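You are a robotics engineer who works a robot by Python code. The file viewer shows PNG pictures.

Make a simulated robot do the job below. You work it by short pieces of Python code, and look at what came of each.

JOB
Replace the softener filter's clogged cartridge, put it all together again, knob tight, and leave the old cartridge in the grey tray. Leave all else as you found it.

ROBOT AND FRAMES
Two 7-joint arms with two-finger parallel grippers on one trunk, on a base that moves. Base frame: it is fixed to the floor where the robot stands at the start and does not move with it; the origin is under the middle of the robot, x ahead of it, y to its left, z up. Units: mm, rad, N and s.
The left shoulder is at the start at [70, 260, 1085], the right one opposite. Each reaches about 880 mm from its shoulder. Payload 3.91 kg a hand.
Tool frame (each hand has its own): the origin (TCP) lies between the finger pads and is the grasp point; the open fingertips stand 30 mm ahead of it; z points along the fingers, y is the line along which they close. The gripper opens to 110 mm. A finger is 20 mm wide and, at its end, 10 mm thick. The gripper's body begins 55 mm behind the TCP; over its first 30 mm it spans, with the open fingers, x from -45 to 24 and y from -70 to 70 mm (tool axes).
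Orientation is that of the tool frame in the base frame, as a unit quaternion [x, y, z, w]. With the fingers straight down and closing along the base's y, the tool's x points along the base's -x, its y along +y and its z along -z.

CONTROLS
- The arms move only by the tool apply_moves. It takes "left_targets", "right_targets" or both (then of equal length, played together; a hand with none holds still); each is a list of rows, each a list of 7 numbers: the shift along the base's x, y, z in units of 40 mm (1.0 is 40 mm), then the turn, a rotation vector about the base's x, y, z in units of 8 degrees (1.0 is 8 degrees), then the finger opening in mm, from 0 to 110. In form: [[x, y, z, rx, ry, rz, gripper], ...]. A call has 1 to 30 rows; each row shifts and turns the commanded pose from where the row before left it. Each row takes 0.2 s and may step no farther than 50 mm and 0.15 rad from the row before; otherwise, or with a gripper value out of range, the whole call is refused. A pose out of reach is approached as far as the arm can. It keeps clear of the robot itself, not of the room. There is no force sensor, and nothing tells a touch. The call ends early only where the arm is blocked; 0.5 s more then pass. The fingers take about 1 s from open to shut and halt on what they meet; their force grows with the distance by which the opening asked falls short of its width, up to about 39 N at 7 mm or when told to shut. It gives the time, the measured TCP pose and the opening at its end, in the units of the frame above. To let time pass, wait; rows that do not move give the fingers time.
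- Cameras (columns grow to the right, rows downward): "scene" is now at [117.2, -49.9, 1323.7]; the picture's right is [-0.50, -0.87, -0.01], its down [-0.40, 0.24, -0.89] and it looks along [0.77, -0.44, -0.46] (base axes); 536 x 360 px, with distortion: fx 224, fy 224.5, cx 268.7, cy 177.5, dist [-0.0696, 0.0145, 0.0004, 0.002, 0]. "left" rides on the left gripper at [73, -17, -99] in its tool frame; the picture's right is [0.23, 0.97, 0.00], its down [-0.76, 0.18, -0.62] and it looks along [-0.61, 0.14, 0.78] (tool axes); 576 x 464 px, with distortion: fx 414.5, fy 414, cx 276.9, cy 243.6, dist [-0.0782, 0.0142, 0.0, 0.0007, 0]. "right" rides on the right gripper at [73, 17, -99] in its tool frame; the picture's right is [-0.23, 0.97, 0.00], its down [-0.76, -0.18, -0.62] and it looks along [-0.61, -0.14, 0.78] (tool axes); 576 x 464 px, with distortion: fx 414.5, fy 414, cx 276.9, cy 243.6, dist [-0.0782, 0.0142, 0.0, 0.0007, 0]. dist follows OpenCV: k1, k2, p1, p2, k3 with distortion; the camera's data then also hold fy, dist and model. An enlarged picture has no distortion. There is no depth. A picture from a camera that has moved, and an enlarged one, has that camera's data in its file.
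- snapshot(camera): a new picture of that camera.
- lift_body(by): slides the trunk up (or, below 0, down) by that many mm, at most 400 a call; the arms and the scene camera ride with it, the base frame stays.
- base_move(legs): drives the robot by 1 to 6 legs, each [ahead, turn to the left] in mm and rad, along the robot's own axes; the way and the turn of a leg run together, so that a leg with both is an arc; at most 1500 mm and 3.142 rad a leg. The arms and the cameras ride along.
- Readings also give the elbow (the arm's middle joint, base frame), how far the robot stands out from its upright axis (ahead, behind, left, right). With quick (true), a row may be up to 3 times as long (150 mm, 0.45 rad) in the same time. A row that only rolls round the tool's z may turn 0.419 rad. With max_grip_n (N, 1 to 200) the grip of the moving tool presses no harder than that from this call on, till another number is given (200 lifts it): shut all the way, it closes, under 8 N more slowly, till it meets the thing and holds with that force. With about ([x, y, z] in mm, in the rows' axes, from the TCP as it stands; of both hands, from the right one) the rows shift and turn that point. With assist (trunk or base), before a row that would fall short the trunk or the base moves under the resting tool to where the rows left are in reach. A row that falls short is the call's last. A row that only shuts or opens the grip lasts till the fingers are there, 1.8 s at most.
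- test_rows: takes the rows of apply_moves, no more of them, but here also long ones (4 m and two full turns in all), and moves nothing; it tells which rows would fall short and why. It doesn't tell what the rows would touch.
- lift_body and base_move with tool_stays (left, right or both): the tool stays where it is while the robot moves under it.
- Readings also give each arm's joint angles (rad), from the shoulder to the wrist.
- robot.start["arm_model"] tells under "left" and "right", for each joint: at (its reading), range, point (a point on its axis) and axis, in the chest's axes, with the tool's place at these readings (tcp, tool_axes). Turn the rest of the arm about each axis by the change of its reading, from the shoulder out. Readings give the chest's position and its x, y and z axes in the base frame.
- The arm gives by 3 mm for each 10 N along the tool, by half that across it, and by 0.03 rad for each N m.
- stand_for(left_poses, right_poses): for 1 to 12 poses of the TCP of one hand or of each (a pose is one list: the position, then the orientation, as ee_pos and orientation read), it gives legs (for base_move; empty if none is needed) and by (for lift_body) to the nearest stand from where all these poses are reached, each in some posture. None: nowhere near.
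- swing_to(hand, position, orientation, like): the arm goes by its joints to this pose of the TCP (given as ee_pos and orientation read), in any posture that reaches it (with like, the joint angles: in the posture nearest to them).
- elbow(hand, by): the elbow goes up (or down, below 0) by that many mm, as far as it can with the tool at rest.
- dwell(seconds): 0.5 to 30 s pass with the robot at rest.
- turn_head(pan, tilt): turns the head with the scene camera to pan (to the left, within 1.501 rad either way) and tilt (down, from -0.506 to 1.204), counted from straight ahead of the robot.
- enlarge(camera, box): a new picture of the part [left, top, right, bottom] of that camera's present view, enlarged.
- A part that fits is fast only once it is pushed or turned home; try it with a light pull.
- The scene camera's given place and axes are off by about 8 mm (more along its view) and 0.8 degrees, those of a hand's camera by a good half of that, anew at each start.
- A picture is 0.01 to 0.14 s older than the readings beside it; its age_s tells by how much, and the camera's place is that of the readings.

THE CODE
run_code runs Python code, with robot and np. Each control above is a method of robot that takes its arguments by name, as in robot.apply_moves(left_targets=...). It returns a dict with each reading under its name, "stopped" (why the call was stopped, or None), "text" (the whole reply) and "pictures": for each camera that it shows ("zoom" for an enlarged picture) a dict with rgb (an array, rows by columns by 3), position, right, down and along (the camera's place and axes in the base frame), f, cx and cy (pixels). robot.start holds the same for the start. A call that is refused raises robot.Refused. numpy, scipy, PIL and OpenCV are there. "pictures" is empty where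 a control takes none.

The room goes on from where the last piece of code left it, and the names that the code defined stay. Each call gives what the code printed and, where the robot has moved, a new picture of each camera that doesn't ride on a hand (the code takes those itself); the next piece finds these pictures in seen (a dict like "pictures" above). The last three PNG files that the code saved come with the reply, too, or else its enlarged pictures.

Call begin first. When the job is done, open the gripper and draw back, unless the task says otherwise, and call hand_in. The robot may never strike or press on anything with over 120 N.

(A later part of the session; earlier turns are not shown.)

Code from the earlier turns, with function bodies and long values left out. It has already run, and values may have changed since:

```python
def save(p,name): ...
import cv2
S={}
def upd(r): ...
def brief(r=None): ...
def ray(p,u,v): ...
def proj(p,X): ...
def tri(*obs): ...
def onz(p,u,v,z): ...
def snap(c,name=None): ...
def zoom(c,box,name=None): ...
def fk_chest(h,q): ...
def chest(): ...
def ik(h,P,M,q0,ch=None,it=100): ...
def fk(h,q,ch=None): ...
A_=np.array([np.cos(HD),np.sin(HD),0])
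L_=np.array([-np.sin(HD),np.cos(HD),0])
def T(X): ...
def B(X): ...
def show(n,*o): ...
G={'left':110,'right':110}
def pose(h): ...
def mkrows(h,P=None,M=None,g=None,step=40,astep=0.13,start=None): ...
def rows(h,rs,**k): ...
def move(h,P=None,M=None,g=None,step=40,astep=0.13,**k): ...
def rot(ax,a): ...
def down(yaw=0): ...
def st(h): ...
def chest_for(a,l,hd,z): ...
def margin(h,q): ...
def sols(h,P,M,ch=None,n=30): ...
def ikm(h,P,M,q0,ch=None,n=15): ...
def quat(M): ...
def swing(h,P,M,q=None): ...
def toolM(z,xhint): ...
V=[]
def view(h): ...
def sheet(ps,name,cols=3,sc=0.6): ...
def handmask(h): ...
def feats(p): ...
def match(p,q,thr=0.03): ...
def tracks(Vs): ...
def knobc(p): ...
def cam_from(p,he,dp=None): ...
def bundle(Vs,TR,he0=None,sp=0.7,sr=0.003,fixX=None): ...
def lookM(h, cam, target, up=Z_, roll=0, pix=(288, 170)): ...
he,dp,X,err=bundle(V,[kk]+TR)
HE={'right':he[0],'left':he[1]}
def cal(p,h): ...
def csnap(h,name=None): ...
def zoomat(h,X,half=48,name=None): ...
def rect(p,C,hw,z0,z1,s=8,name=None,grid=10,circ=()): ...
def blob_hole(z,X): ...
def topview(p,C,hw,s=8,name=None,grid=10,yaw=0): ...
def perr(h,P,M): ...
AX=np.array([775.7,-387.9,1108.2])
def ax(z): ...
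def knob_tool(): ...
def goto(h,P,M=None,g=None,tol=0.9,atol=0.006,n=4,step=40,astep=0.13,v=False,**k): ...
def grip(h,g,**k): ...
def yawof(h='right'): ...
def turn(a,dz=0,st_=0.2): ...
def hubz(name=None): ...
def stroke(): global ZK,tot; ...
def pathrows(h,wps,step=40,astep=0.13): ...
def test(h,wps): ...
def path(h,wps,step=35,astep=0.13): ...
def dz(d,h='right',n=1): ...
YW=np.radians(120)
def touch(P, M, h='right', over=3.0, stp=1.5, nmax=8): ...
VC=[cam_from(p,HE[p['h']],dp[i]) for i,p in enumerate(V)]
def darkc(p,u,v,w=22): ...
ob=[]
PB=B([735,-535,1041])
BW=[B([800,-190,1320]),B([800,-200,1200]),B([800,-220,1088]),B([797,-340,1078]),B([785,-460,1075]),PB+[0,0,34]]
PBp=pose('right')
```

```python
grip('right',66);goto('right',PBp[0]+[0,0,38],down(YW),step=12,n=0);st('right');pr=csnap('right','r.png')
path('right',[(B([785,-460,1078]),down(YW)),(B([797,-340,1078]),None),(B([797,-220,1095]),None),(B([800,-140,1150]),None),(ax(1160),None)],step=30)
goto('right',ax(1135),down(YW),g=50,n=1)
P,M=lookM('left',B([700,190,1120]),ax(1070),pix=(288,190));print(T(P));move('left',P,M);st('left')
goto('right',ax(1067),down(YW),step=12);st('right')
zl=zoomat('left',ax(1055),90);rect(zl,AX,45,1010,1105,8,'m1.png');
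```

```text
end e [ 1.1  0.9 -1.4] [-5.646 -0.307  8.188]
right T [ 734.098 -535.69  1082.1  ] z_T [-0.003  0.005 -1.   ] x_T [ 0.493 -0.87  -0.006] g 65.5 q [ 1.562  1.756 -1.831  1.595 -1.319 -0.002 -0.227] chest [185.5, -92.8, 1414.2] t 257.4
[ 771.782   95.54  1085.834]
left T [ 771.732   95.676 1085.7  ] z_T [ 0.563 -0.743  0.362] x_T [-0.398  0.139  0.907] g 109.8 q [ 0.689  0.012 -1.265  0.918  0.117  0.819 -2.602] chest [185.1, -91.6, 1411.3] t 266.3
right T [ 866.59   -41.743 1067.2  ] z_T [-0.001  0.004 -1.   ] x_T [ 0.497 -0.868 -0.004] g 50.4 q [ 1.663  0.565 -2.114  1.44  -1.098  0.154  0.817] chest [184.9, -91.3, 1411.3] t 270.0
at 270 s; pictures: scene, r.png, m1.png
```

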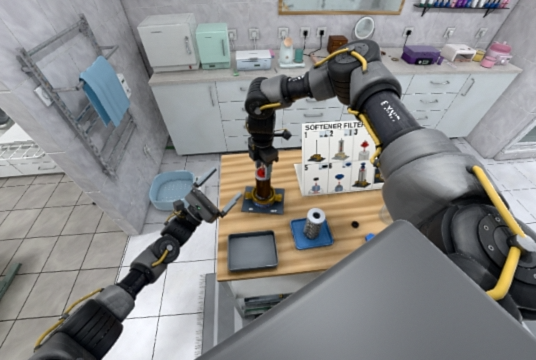

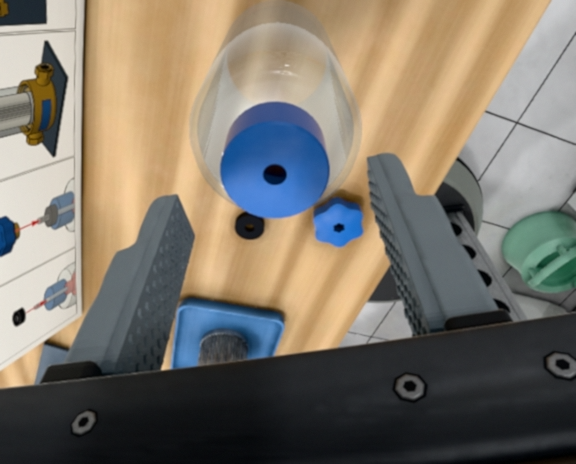

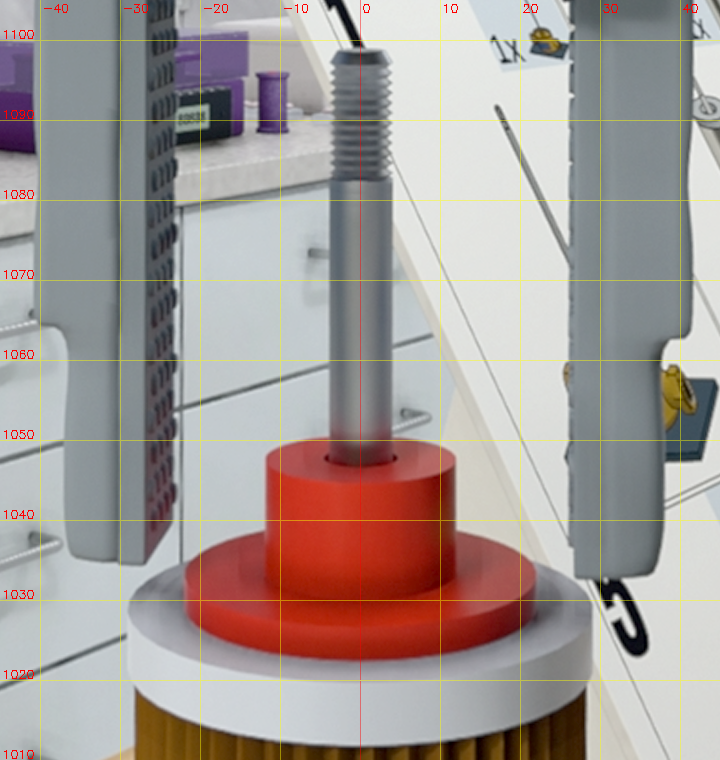

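```python
grip('right',0,max_grip_n=25);rows('right',[[0]*7]*3);st('right');PCg=pose('right')
zc0=zoomat('right',ax(1048),70)
dz(20,n=5);st('right');dz(80,n=12);st('right')
zl=zoomat('left',ax(1115),90);rect(zl,AX,45,1075,1165,8,'m1.png');
zr=zoomat('right',pose('right')[0]-[0,0,19],70);sheet([zc0,zr],'z1.png',2,1)
```

```text
right T [ 866.681  -41.703 1067.5  ] z_T [-0.001  0.003 -1.   ] x_T [ 0.499 -0.867 -0.003] g 22.8 q [ 1.663  0.564 -2.112  1.436 -1.103  0.157  0.812] chest [185.1, -91.4, 1411.3] t 272.4
right T [ 864.767  -43.311 1086.3  ] z_T [-0.001  0.003 -1.   ] x_T [ 0.499 -0.867 -0.003] g 22.8 q [ 1.702  0.569 -2.114  1.459 -1.122  0.175  0.822] chest [185.7, -93.7, 1413.2] t 273.9
right T [ 865.73   -43.761 1168.8  ] z_T [-0.001  0.003 -1.   ] x_T [ 0.499 -0.867 -0.003] g 22.8 q [ 1.85   0.585 -2.086  1.513 -1.237  0.267  0.836] chest [184.9, -91.6, 1415.0] t 276.9
at 277 s; pictures: scene, m1.png, z1.png
```

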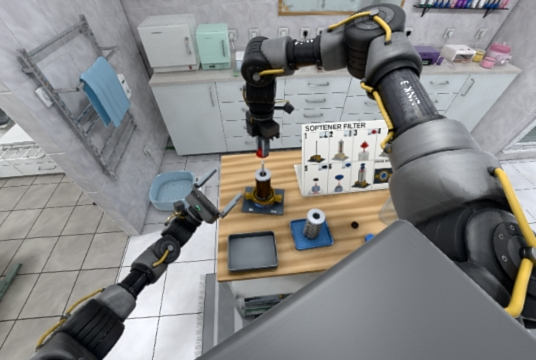

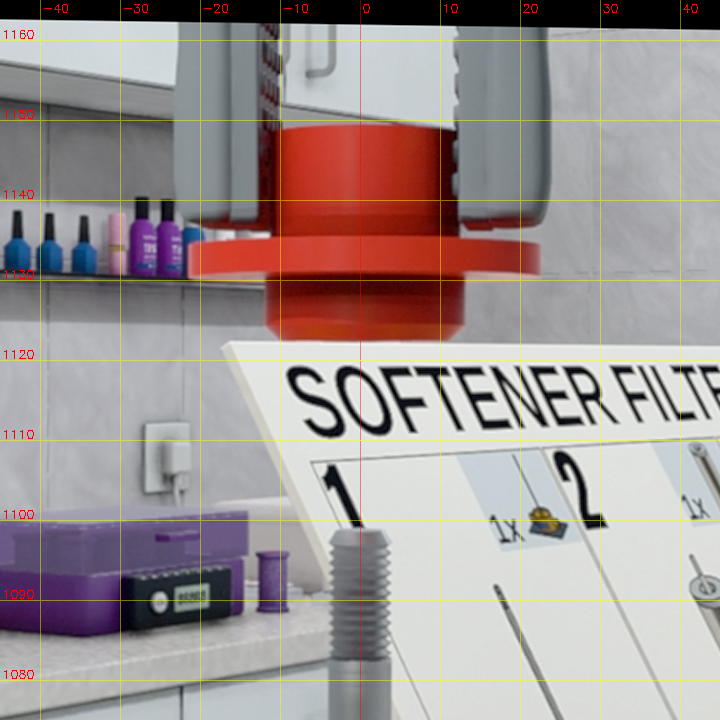

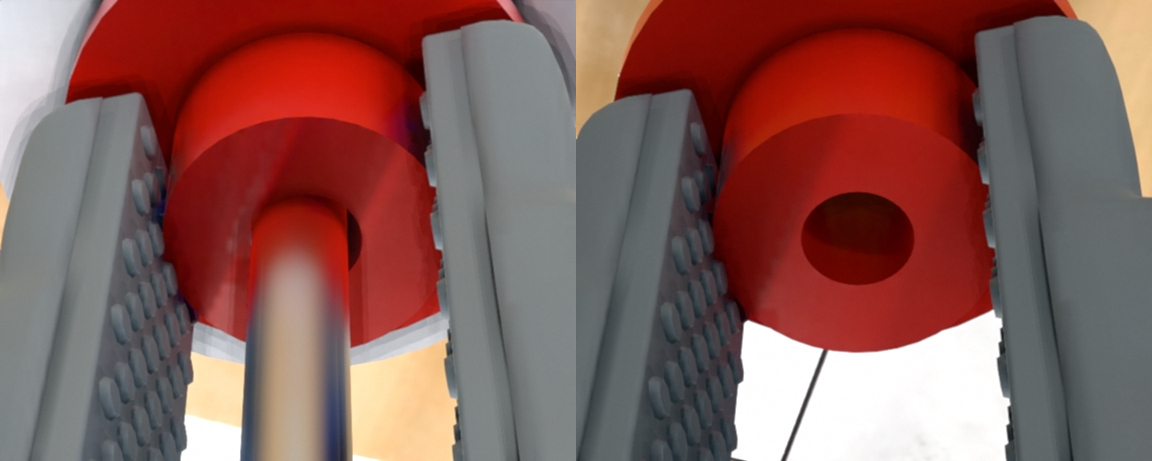

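```python
PC=B([790,-330,906])
path('right',[(B([800,-150,1140]),down(YW)),(B([795,-310,1035]),None),(PC+[0,0,30],None)],step=30)
ok=touch(PC,down(YW));PCp=pose('right');st('right')
if ok:
    grip('right',50);dz(35,n=3);pr=csnap('right','r.png')
    zw=zoomat('right',PCp[0]-[0,0,19],70);topview(zw,PCp[0]-[0,0,19.5],25,10,'t.png')
```

```text
contact [908.1, 907.6, 906.3, 904.5, 904.1, 904.1] [589.5, -621.8, 904.4]
right T [ 790.165 -331.339  904.4  ] z_T [-0.001 -0.002 -1.   ] x_T [ 0.499 -0.867  0.001] g 22.8 q [ 1.258  1.147 -2.126  1.532 -0.742 -0.094  0.309] chest [185.5, -91.9, 1411.1] t 287.0
at 289 s; pictures: scene, r.png, t.png
```

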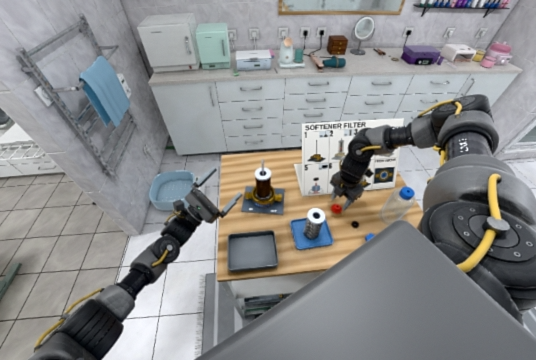

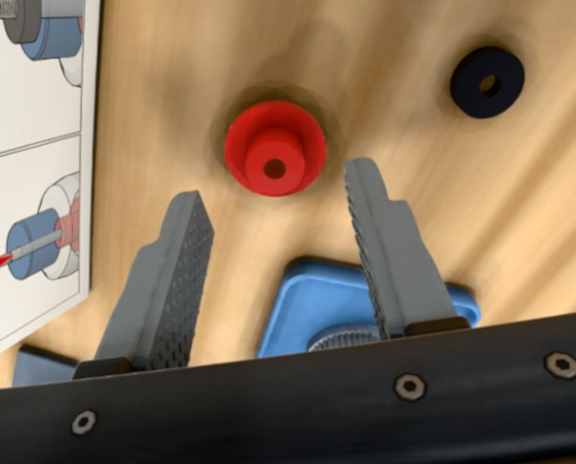

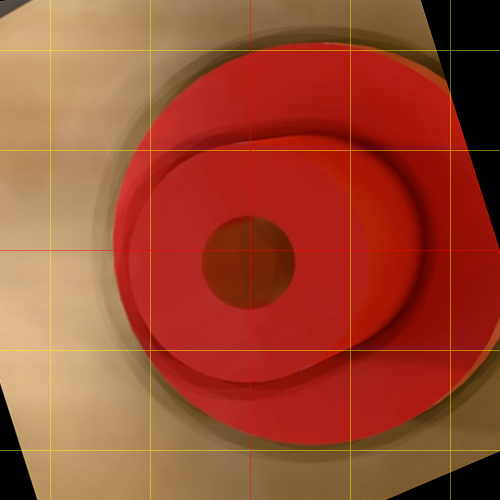

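```python
path('right',[(B([795,-320,1040]),down(YW)),(B([800,-150,1145]),None),(ax(1160),None)],step=30)
goto('right',ax(1135),down(YW),g=80,n=1)
zr=zoomat('right',ax(1028),100);topview(zr,ax(1028.5),40,8,'t.png')
goto('right',ax(1062),down(YW),step=12,n=2);st('right')
zl=zoomat('left',ax(1070),130);rect(zl,AX,60,1000,1135,6,'m1.png');
```

```text
end e [-0.8 -0.4  1.6] [-1.335 -1.489 -1.771]
right T [ 866.824  -41.531 1060.4  ] z_T [-0.002  0.001 -1.   ] x_T [ 0.502 -0.865 -0.001] g 80.0 q [ 1.623  0.564 -2.079  1.412 -1.114  0.133  0.787] chest [184.3, -91.9, 1417.4] t 298.1
at 298 s; pictures: scene, t.png, m1.png
```

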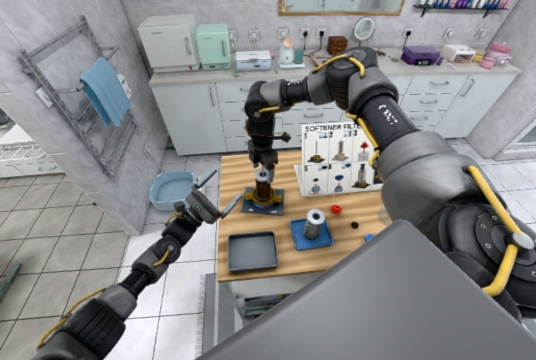

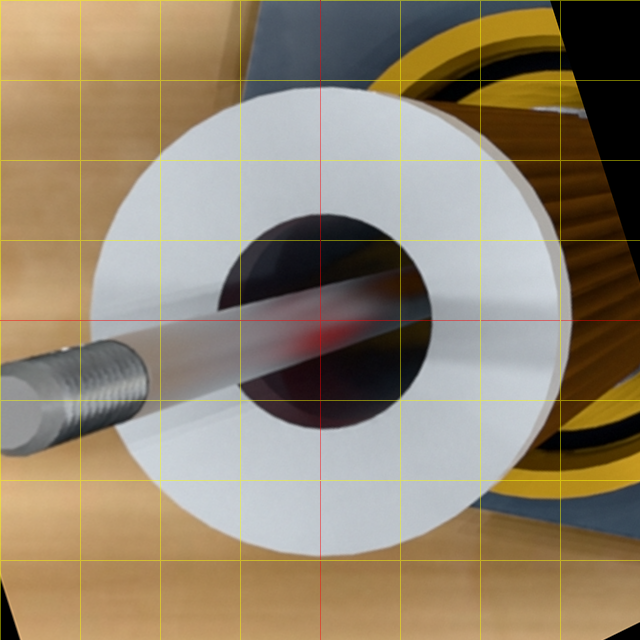

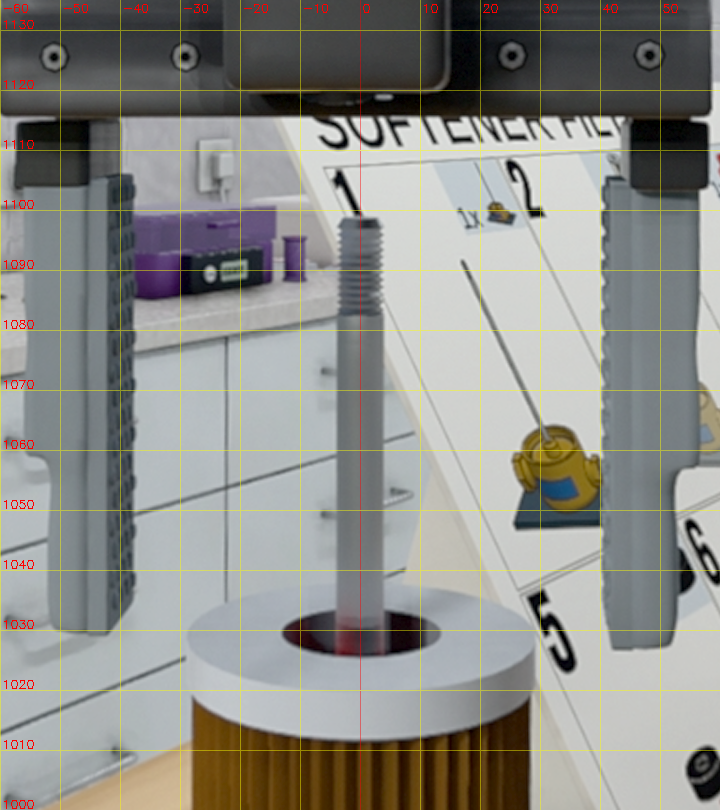

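```python
goto('right',ax(1049),down(YW),step=5,n=2);st('right')
grip('right',0,max_grip_n=200);rows('right',[[0]*7]*2);st('right');POg=pose('right')
dz(25,n=6);st('right');zs1=zoom('scene',[223,145,303,225])
goto('right',ax(1270),down(YW),step=14,n=2);st('right')
zl=zoomat('left',ax(1115),110);rect(zl,AX,45,1075,1165,8,'m1.png')
P,M=lookM('left',B([680,330,1120]),B([760,-20,950]),pix=(288,190));print(T(P));move('left',P,M);st('left')
pl=csnap('left','l.png')
zs2=zoom('scene',[233,165,293,220]);sheet([zs1,zs2],'sheet.png',2,1)
```

```text
right T [ 865.752  -43.314 1049.3  ] z_T [ 0.004 -0.001 -1.   ] x_T [ 0.497 -0.868  0.003] g 80.0 q [ 1.614  0.553 -2.112  1.407 -1.075  0.126  0.803] chest [183.9, -92.7, 1416.0] t 300.0
right T [ 865.741  -43.537 1049.7  ] z_T [ 0.006 -0.002 -1.   ] x_T [ 0.497 -0.868  0.004] g 56.4 q [ 1.614  0.557 -2.11   1.408 -1.073  0.124  0.801] chest [183.7, -92.7, 1416.0] t 301.8
right T [ 867.125  -42.709 1073.8  ] z_T [ 0.003  0.001 -1.   ] x_T [ 0.499 -0.867  0.   ] g 56.4 q [ 1.658  0.569 -2.093  1.435 -1.117  0.148  0.806] chest [183.9, -92.8, 1416.0] t 303.4
right T [ 866.894  -41.937 1270.4  ] z_T [ 0.  0. -1.] x_T [ 0.499 -0.867  0.   ] g 56.4 q [ 2.073  0.545 -2.155  1.506 -1.302  0.456  0.822] chest [185.0, -91.7, 1419.2] t 307.2
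[ 706.746  228.147 1055.555]
left T [ 708.759  227.692 1057.9  ] z_T [ 0.245 -0.964  0.1  ] x_T [-0.257  0.035  0.966] g 109.8 q [ 0.935  0.262 -1.562  0.855 -0.115  1.197 -2.524] chest [184.3, -93.0, 1418.1] t 309.3
at 309 s; pictures: scene, m1.png, l.png, sheet.png
```

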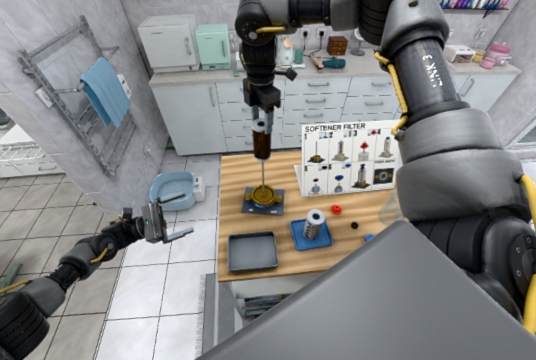

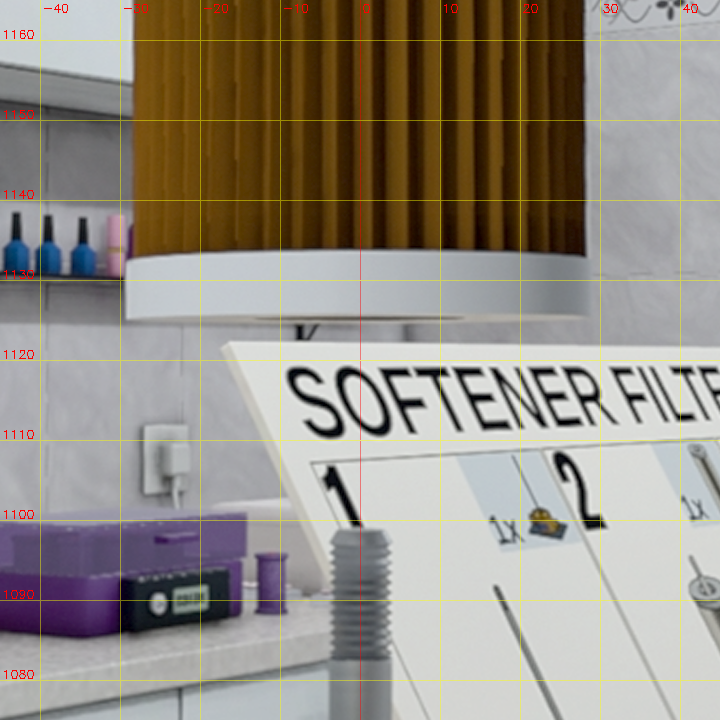

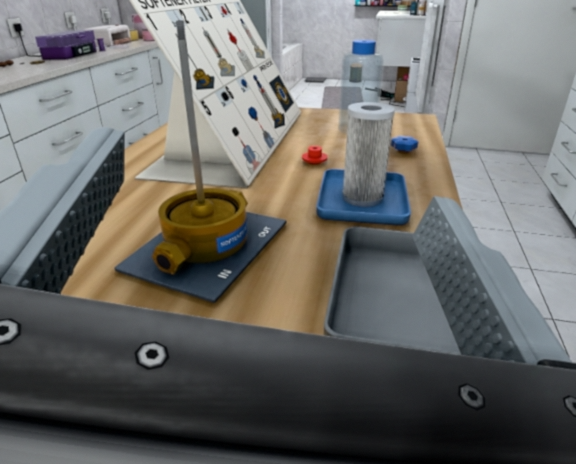

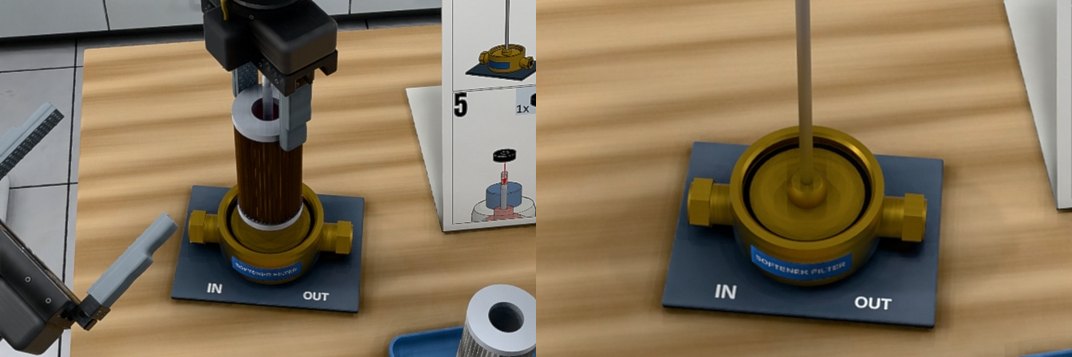

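```python
for uv in[(398,38),(488,109),(562,32)]: print(T(onz(VC[0],*uv,885)))
for uv in[(347,229),(326,331)]: print(T(onz(pl,*uv,885)))
PO=B([668,15,863+145.2])
wp=[(B([750,0,1265]),down(YW)),(B([690,15,1130]),None),(PO+[0,0,45],None)]
test('right',wp+[(PO,None)]);path('right',wp,step=30);st('right');pl=csnap('left','l.png');zs=zoom('scene',[205,180,315,285],'z1.png')
```

```text
[704.936 -61.039 885.   ]
[700.941 102.186 885.   ]
[581.308 100.895 885.   ]
[709.096 -73.817 885.   ]
[707.637  90.609 885.   ]
every row is in reach
right T [ 668.503   14.242 1055.9  ] z_T [-0.002  0.001 -1.   ] x_T [ 0.498 -0.867 -0.001] g 56.4 q [ 1.655  0.398 -2.128  2.058 -1.063 -0.15   1.525] chest [185.1, -92.5, 1417.4] t 312.4
at 312 s; pictures: scene, l.png, z1.png
```

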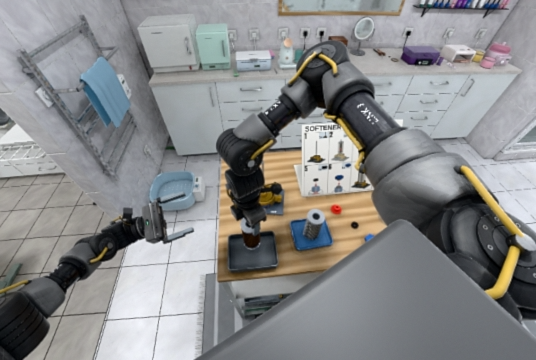

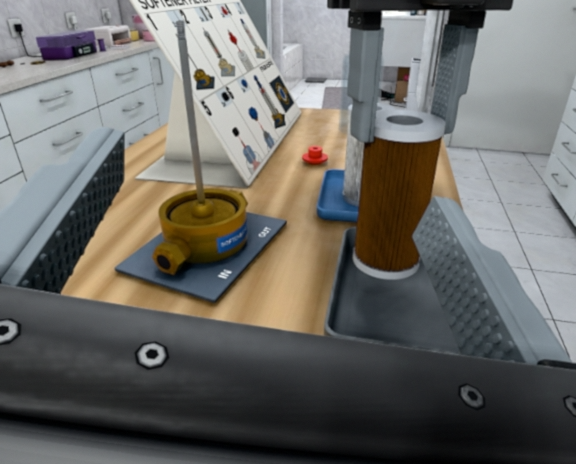

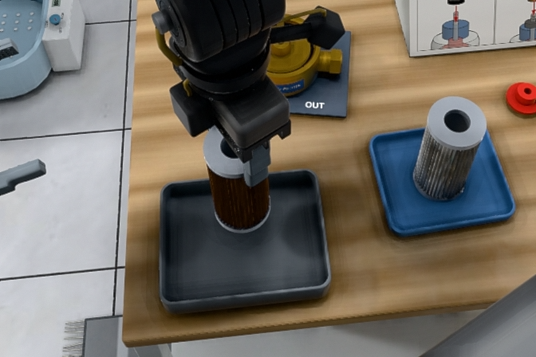

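```python
PO=B([645,15,863+145.2])
ok=touch(PO,down(YW));st('right')
if ok:
    grip('right',84);dz(45,n=4);st('right');pl=csnap('left','l.png')
    wp=[(B([699.6,-208.5,1045]),down(YW))];test('right',wp);path('right',wp,step=30);goto('right',wp[0][0],down(YW),n=2);st('right')
    zr=zoomat('right',B([699.6,-208.5,987]),130);topview(zr,B([699.6,-208.5,987]),40,8,'t.png')
```

```text
end e [-0.602  1.469 -1.   ] [-0.153  2.823  2.541]
contact [1012.2, 1011.1, 1009.1, 1007.6, 1007.5, 1007.5, 1007.5] [597.6, -246.4, 1007.6]
right T [ 646.22    15.462 1007.6  ] z_T [ 0.003  0.001 -1.   ] x_T [ 0.499 -0.867  0.   ] g 56.4 q [ 1.548  0.351 -2.164  2.03  -1.028 -0.258  1.539] chest [185.5, -92.7, 1416.4] t 321.8
right T [ 644.858   15.08  1051.7  ] z_T [ 0.004  0.001 -1.   ] x_T [ 0.497 -0.868  0.002] g 84.2 q [ 1.637  0.368 -2.122  2.121 -1.079 -0.199  1.611] chest [185.1, -92.8, 1416.5] t 323.8
every row is in reach
right T [ 699.377 -206.879 1045.1  ] z_T [ 0.004 -0.001 -1.   ] x_T [ 0.502 -0.865  0.003] g 84.2 q [ 1.595  1.093 -2.114  2.208 -1.14  -0.283  0.974] chest [184.5, -91.6, 1418.2] t 328.0
at 328 s; pictures: scene, l.png, t.png
```

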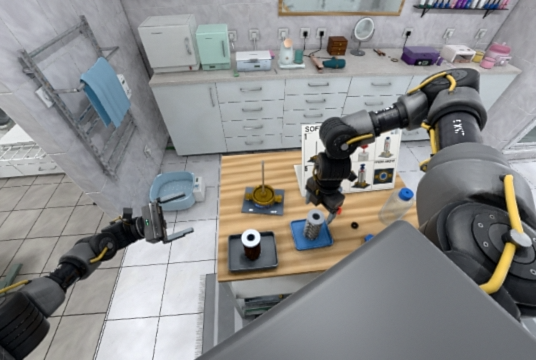

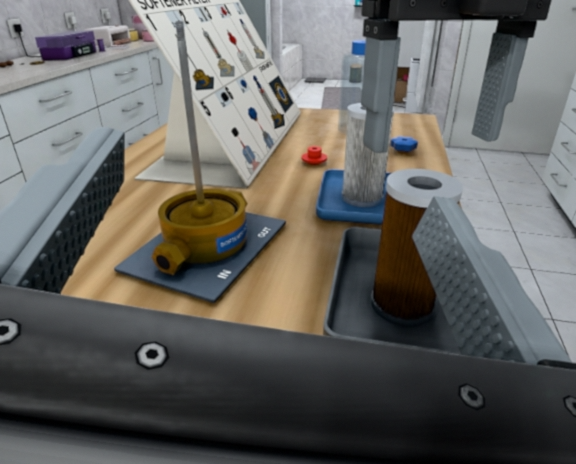

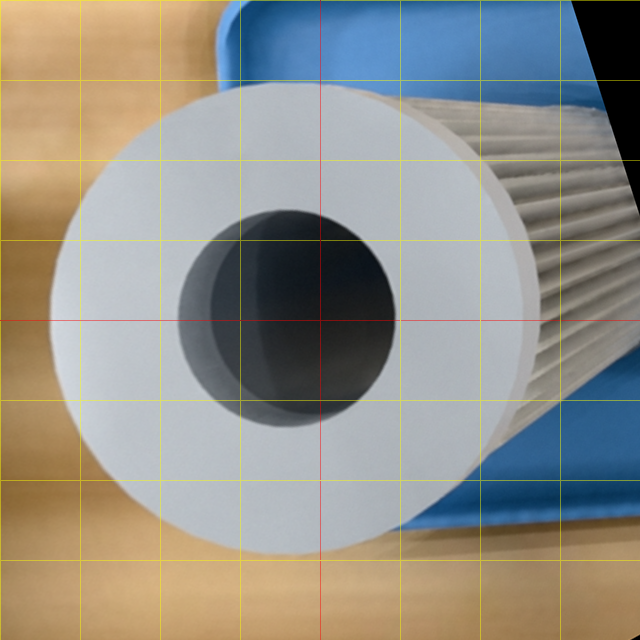

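```python
NC=B([699.9,-204.4,987.3])
goto('right',NC+[0,0,21],down(YW),step=12);st('right')
zr=zoomat('right',NC,130);topview(zr,NC,40,8,'t.png')
grip('right',0);rows('right',[[0]*7]*2);st('right');PNg=pose('right')
dz(30,n=4)
wp=[(B([740,-170,1100]),down(YW)),(B([790,-130,1265]),None),(ax(1270),None)];test('right',wp)
zs=zoom('scene',[265,160,365,260],'z1.png')
```

```text
right T [ 699.182 -204.451 1007.8  ] z_T [-0.003  0.003 -1.   ] x_T [ 0.502 -0.865 -0.004] g 84.2 q [ 1.52   1.052 -2.162  2.129 -1.028 -0.326  0.911] chest [184.8, -92.7, 1417.8] t 330.8
right T [ 699.925 -203.906 1008.2  ] z_T [ 0.002  0.006 -1.   ] x_T [ 0.502 -0.865 -0.004] g 57.1 q [ 1.52   1.054 -2.159  2.133 -1.031 -0.33   0.916] chest [184.8, -92.6, 1417.8] t 332.6
every row is in reach
at 334 s; pictures: scene, t.png, z1.png
```

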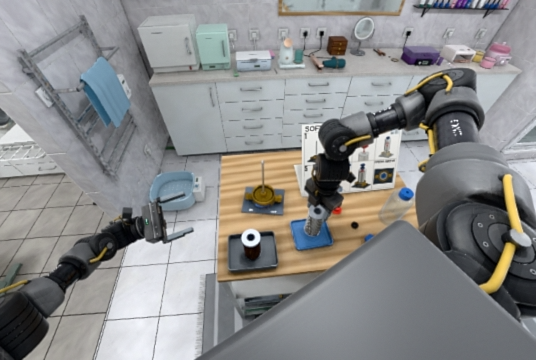

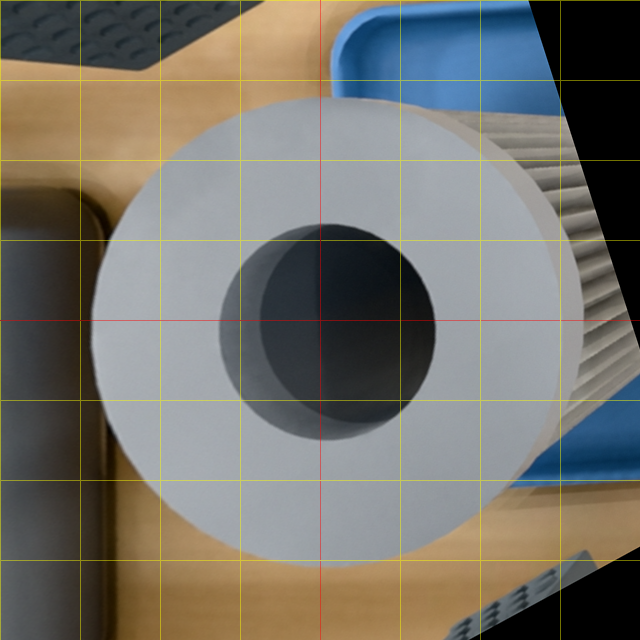

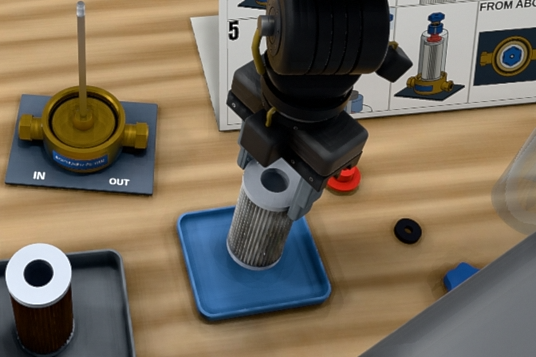

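```python
path('right',wp,step=28);goto('right',ax(1256),down(YW),step=10,n=3);st('right')
PL1,ML1=lookM('left',B([700,190,1120]),ax(1070),pix=(288,190));move('left',PL1,ML1)
zl=zoomat('left',ax(1115),110);rect(zl,AX,45,1075,1165,8,'m1.png')
zs=zoom('scene',[233,125,293,185],'z1.png')
```

```text
right T [ 866.301  -43.072 1255.1  ] z_T [ 0.003  0.001 -1.   ] x_T [ 0.504 -0.864  0.   ] g 57.1 q [ 2.073  0.546 -2.183  1.524 -1.265  0.449  0.833] chest [185.5, -92.0, 1411.4] t 341.1
at 342 s; pictures: scene, m1.png, z1.png
```

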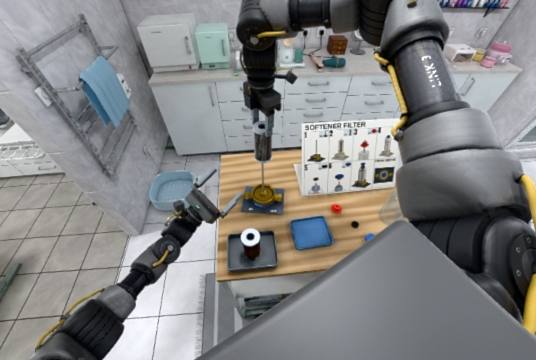

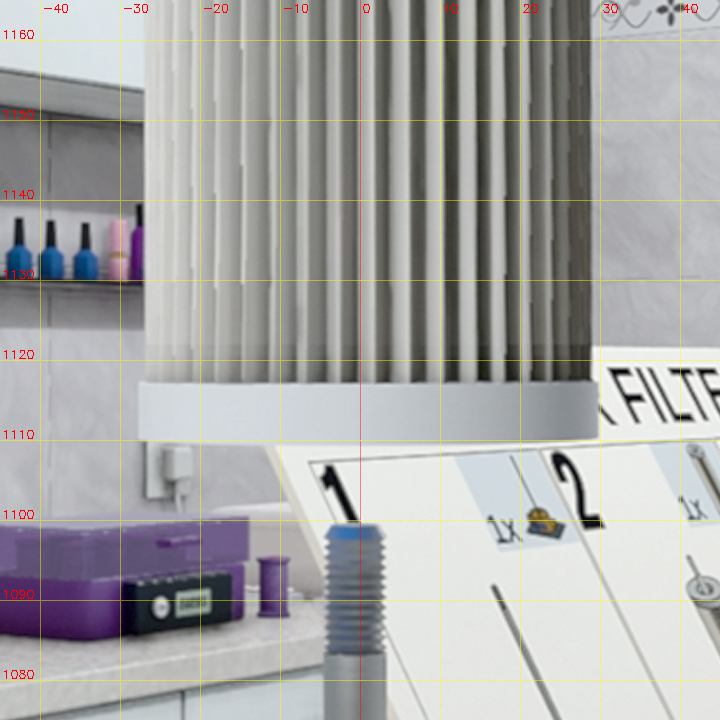

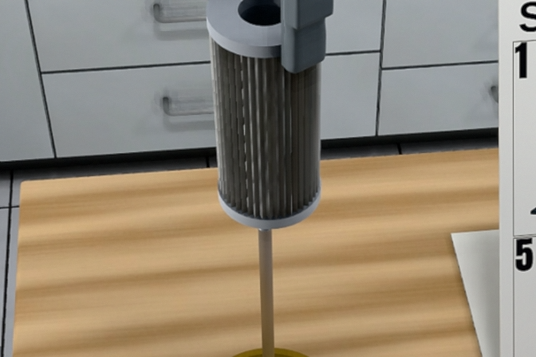

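```python
off=B([0.5,1.0,0])
goto('right',ax(1075)+off,down(YW),step=12,n=3);st('right')
PL2,ML2=lookM('left',B([690,200,1060]),ax(970),pix=(288,180));print(T(PL2));move('left',PL2,ML2);st('left')
zl=zoomat('left',ax(930),110);rect(zl,AX,60,870,980,7,'m1.png')
zs=zoom('scene',[233,165,293,220],'z1.png');pl=csnap('left','l.png')
```

```text
right T [ 866.74   -42.332 1074.7  ] z_T [ 0.004  0.001 -1.   ] x_T [ 0.504 -0.864  0.002] g 57.1 q [ 1.716  0.553 -2.182  1.466 -1.058  0.187  0.845] chest [185.3, -91.9, 1410.0] t 348.1
[ 758.955  110.979 1009.373]
left T [ 758.562  111.182 1008.4  ] z_T [ 0.59  -0.775  0.226] x_T [-0.326  0.028  0.945] g 109.8 q [ 0.672  0.005 -1.34   0.757  0.106  0.867 -2.635] chest [185.4, -92.2, 1410.0] t 348.9
at 349 s; pictures: scene, m1.png, z1.png, l.png
```

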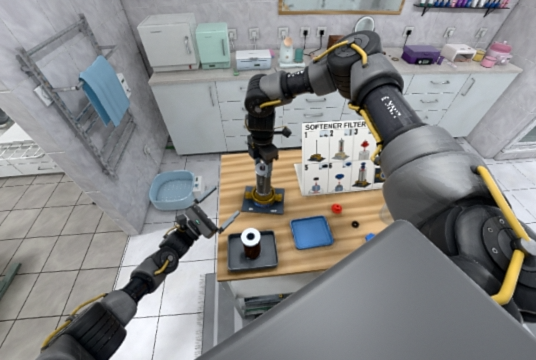

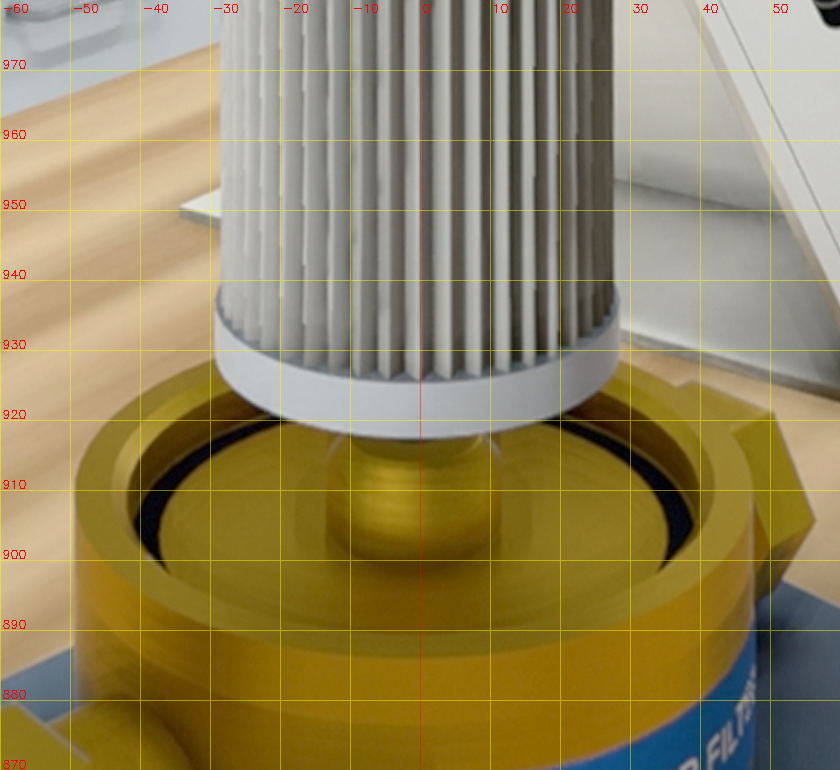

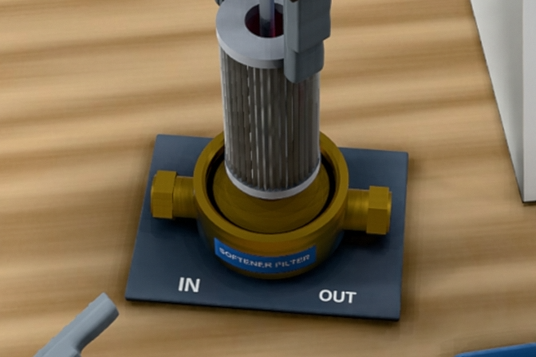

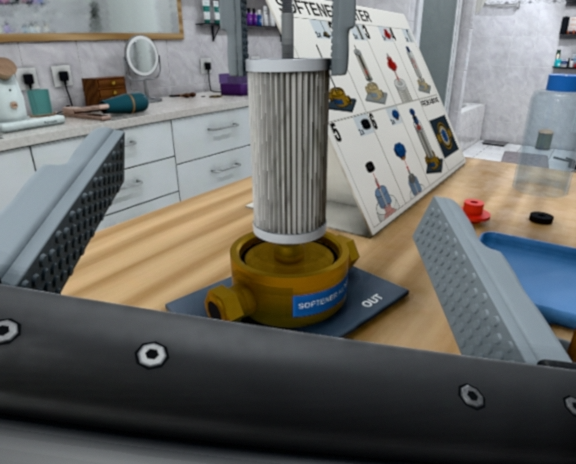

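```python
def creep(zt,stp=3,lag=3.5,h='right'):
    z0=S[h+'_ee_pos'][2];c=0;log=[]
    while z0-c>zt+0.01:
        d=min(stp,z0-c-zt);dz(-d,h);c+=d;z=S[h+'_ee_pos'][2];log.append((round(z0-c,1),z))
        if z-(z0-c)>lag: break
    print(log);return z-(z0-c)
lag=creep(1046.5);st('right')
zl=zoomat('left',ax(970),170);rect(zl,AX,60,880,1060,5,'m1.png');
```

```text
[(1071.8, 1072.2), (1068.8, 1070.4), (1065.8, 1066.8), (1062.8, 1063.5), (1059.8, 1058.9), (1056.8, 1057.0), (1053.8, 1054.4), (1050.8, 1051.8), (1047.8, 1050.7), (1046.5, 1050.7)]
right T [ 865.785  -42.644 1050.7  ] z_T [ 0.002  0.006 -1.   ] x_T [ 0.502 -0.865 -0.004] g 57.1 q [ 1.66   0.541 -2.183  1.426 -1.026  0.164  0.827] chest [183.8, -91.5, 1409.8] t 355.2
at 355 s; pictures: scene, m1.png
```

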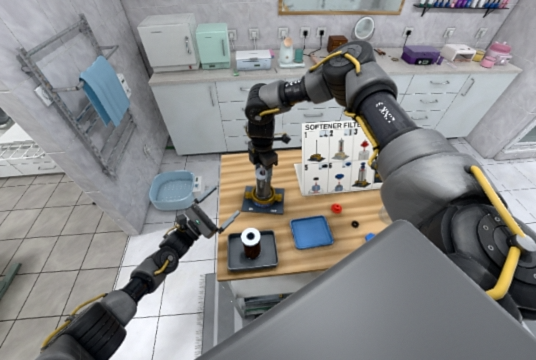

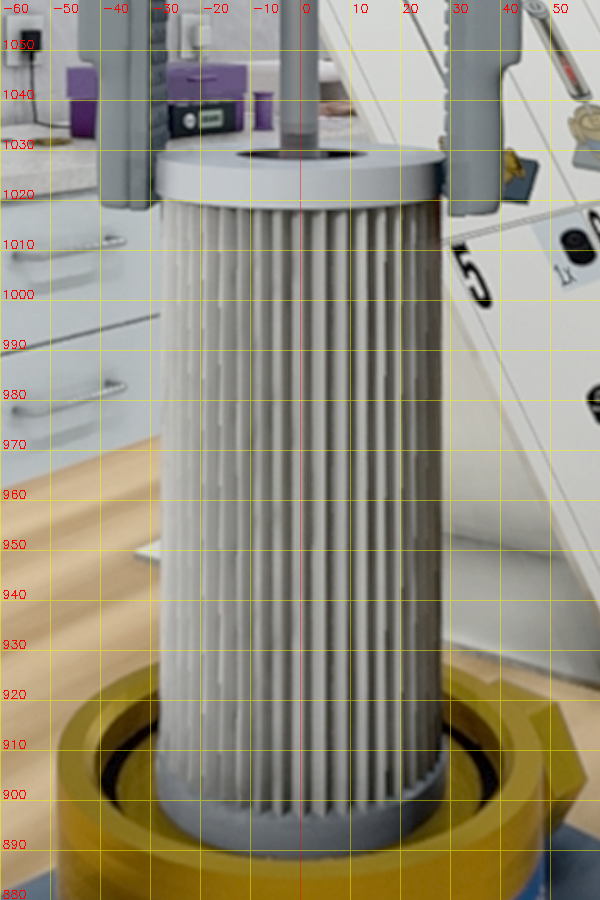

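```python
dz(3);grip('right',82);goto('right',ax(1160),down(YW),step=14,n=0);move('left',PL1,ML1)
zl=zoomat('left',ax(1055),90);rect(zl,AX,45,1010,1105,8,'m1.png')
path('right',[(B([800,-150,1140]),down(YW)),(B([795,-310,1035]),None),(PCp[0]+[0,0,35],None)],step=30)
grip('right',50)
def circ_in(z,C,test_,rad,yaw=0):
    # centre of a hole seen in plane z=C[2], by mask in the top view
    im=topview(z,C,rad,20).astype(float);m=test_(im).astype(np.uint8)
    n,lab,stt,cen=cv2.connectedComponentsWithStats(m,connectivity=4)
    c=[(np.hypot(*(cen[i]-rad*20)),i) for i in range(1,n) if stt[i,4]>4000];i=sorted(c)[0][1]
    cnt=max(cv2.findContours((lab==i).astype(np.uint8),cv2.RETR_EXTERNAL,cv2.CHAIN_APPROX_NONE)[0],key=len)
    (u,v),(w,h_),a=cv2.fitEllipse(cv2.convexHull(cnt) if False else cnt)
    return np.array(C)-(u/20-rad)*L_-(v/20-rad)*A_,(w/20,h_/20)
def redhole(im):
    r=cv2.GaussianBlur(im[...,0],(0,0),3);return r<0.8*np.percentile(r,75)
C=PCp[0]-[0,0,19.5];zw=zoomat('right',C,70);cc,dd=circ_in(zw,C,redhole,8);print(cc,dd,PCp[0]);topview(zw,cc,25,10,'t.png');
```

```text
[ 588.525 -621.16   884.9  ] (9.201549530029297, 9.304808044433594) [ 589.5 -621.8  904.4]
at 364 s; pictures: scene, m1.png, t.png
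```

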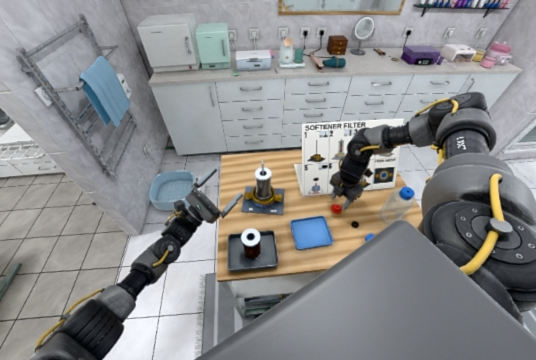

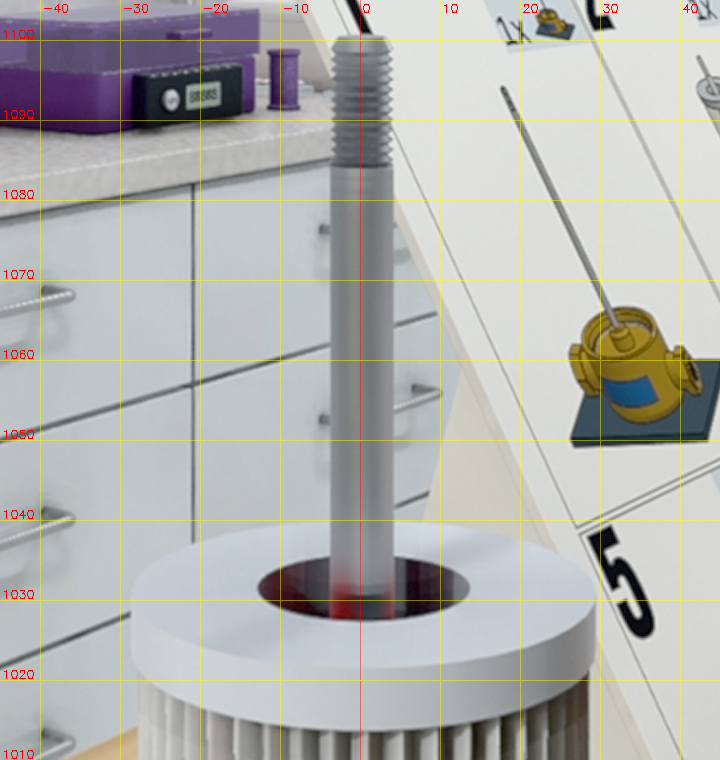

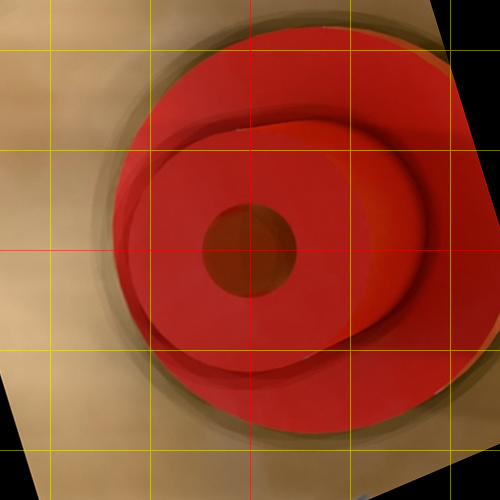

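```python
goto('right',[cc[0],cc[1],904.6],down(YW),step=10);grip('right',0,max_grip_n=30);rows('right',[[0]*7]*3);st('right')
dz(30,n=4)
def inhand(depth,test_,rad=8,name=None):
    P,M=pose('right');C=P+M[:,2]*depth;z=zoomat('right',C,70);c,d=circ_in(z,C,test_,rad)
    if name: topview(z,c,25,10,name)
    return M.T@(c-P),d
ih,d=inhand(19.7,redhole,name='t.png');print(ih,d)
path('right',[(B([795,-310,1035]),down(YW)),(B([800,-150,1150]),None),(ax(1175),None)],step=28)
def over(z,ih,yaw): 
    o=down(yaw)@np.array([ih[0],ih[1],0]);return ax(z)-o
goto('right',over(1150,ih,YW),down(YW),step=8);st('right')
zl=zoomat('left',ax(1105),60);rect(zl,AX,28,1080,1135,14,'m1.png')
zs=zoom('scene',[240,140,286,180],'z1.png')
```

```text
end e [1.425 1.44  0.   ] [-0.307  5.648 -4.595]
right T [ 788.565 -332.918  904.8  ] z_T [ 0.005  0.003 -1.   ] x_T [ 0.497 -0.868  0.   ] g 23.0 q [ 1.269  1.148 -2.149  1.539 -0.723 -0.094  0.316] chest [185.3, -92.4, 1413.5] t 370.4
[-1.698  0.196 19.698] (9.416698455810547, 9.512094116210937)
right T [ 866.686  -43.449 1149.5  ] z_T [ 0.001 -0.004 -1.   ] x_T [ 0.497 -0.868  0.004] g 23.0 q [ 1.831  0.579 -2.11   1.517 -1.201  0.246  0.85 ] chest [184.7, -91.6, 1412.7] t 378.9
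at 379 s; pictures: scene, t.png, m1.png, z1.png
```

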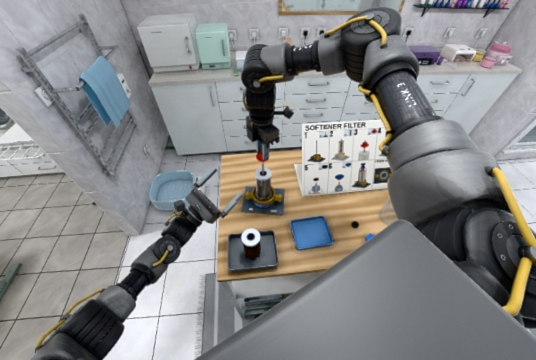

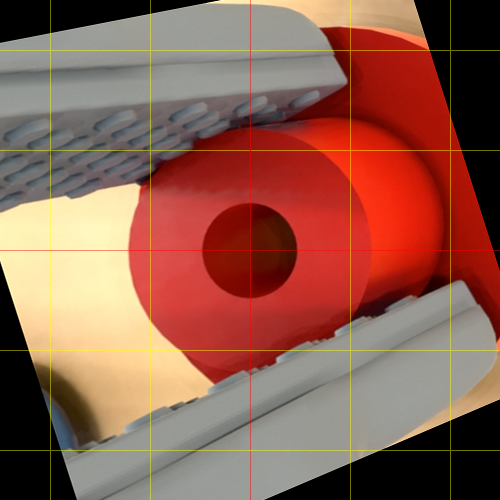

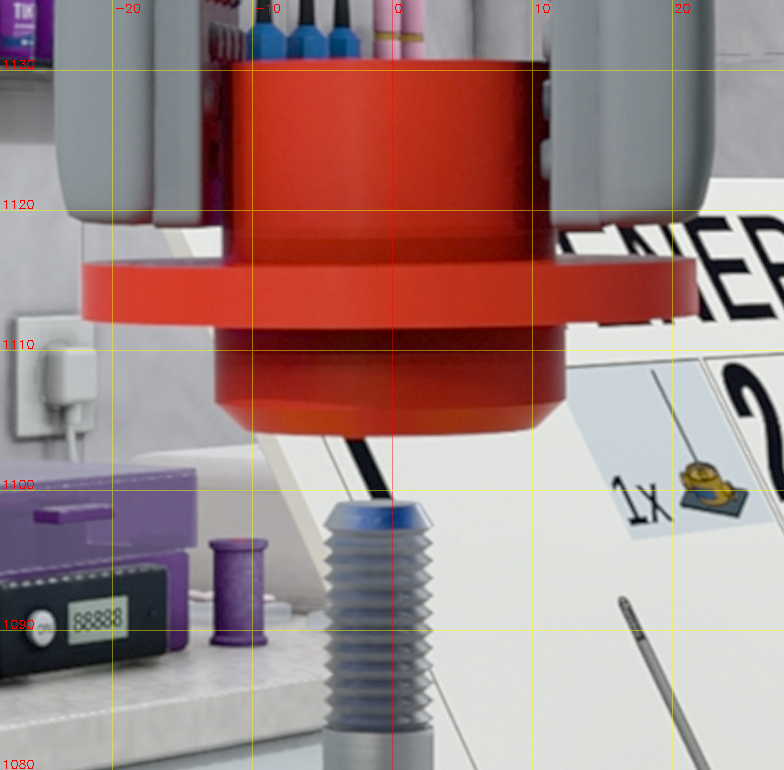

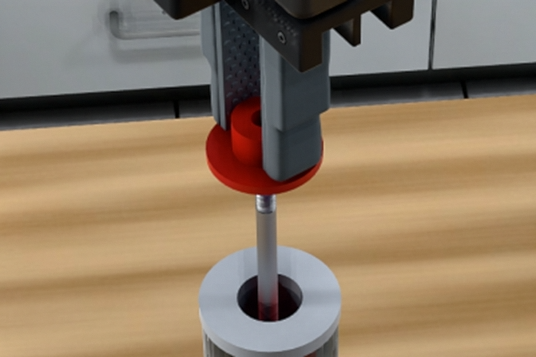

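```python
def shift(d,h='right'): return rows(h,[list(np.array(d,float)/40)+[0,0,0,G[h]],[0,0,0,0,0,0,G[h]]])
shift(B([0.7,0,-3]));st('right')
lag=creep(1132,3);st('right')
zl=zoomat('left',ax(1105),60);rect(zl,AX,28,1070,1125,14,'m1.png');
```

```text
right T [ 867.033  -42.75  1147.   ] z_T [ 0.001 -0.004 -1.   ] x_T [ 0.497 -0.868  0.004] g 23.0 q [ 1.827  0.579 -2.112  1.513 -1.197  0.244  0.846] chest [184.7, -92.0, 1412.7] t 379.5
[(1144.0, 1144.1), (1141.0, 1141.4), (1138.0, 1137.9), (1135.0, 1135.0), (1132.0, 1131.4)]
right T [ 866.928  -43.998 1131.4  ] z_T [ 0.001 -0.004 -1.   ] x_T [ 0.497 -0.868  0.004] g 23.0 q [ 1.796  0.579 -2.114  1.504 -1.176  0.222  0.845] chest [184.9, -91.9, 1412.7] t 382.3
at 382 s; pictures: scene, m1.png
```

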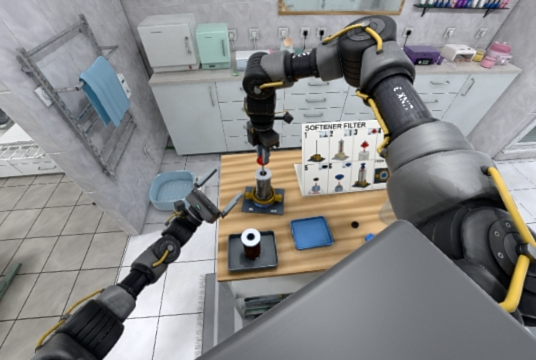

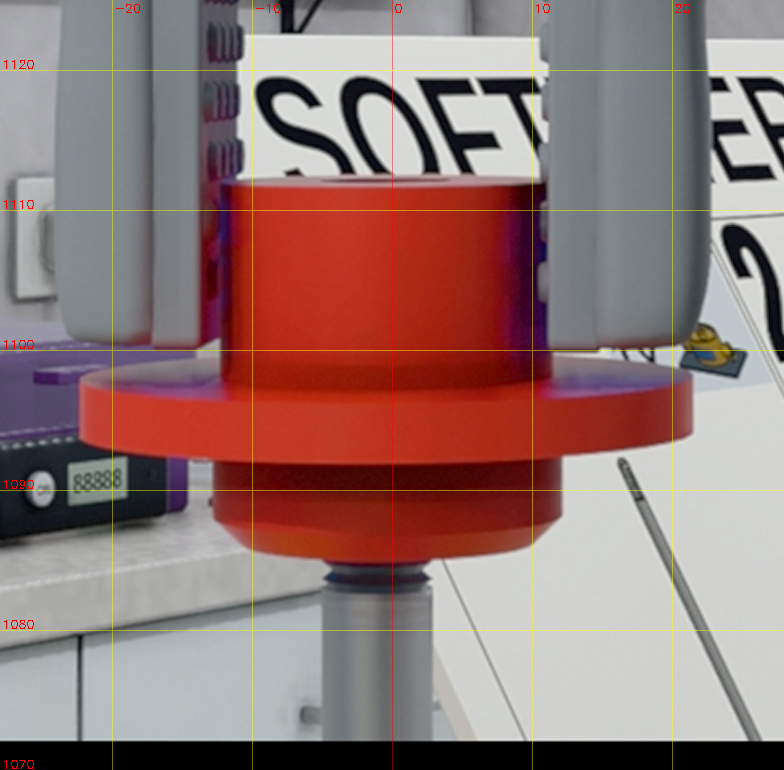

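```python
shift(B([0.4,0.4,-5]));lag=creep(1082,9,4)
if lag<3.5: lag=creep(1063,2.5)
st('right')
zl=zoomat('left',ax(1055),90);rect(zl,AX,45,1010,1105,8,'m1.png');
```

```text
[(1116.4, 1118.9), (1107.4, 1107.7), (1098.4, 1098.9), (1089.4, 1090.2), (1082.0, 1081.9)]
[(1079.4, 1080.0), (1076.9, 1079.0), (1074.4, 1075.0), (1071.9, 1072.8), (1069.4, 1070.8), (1066.9, 1068.6), (1064.4, 1068.3)]
right T [ 866.103  -41.63  1068.3  ] z_T [ 0.003  0.003 -1.   ] x_T [ 0.499 -0.867 -0.001] g 22.9 q [ 1.663  0.56  -2.119  1.433 -1.094  0.155  0.812] chest [186.2, -91.1, 1413.6] t 389.8
at 390 s; pictures: scene, m1.png
```

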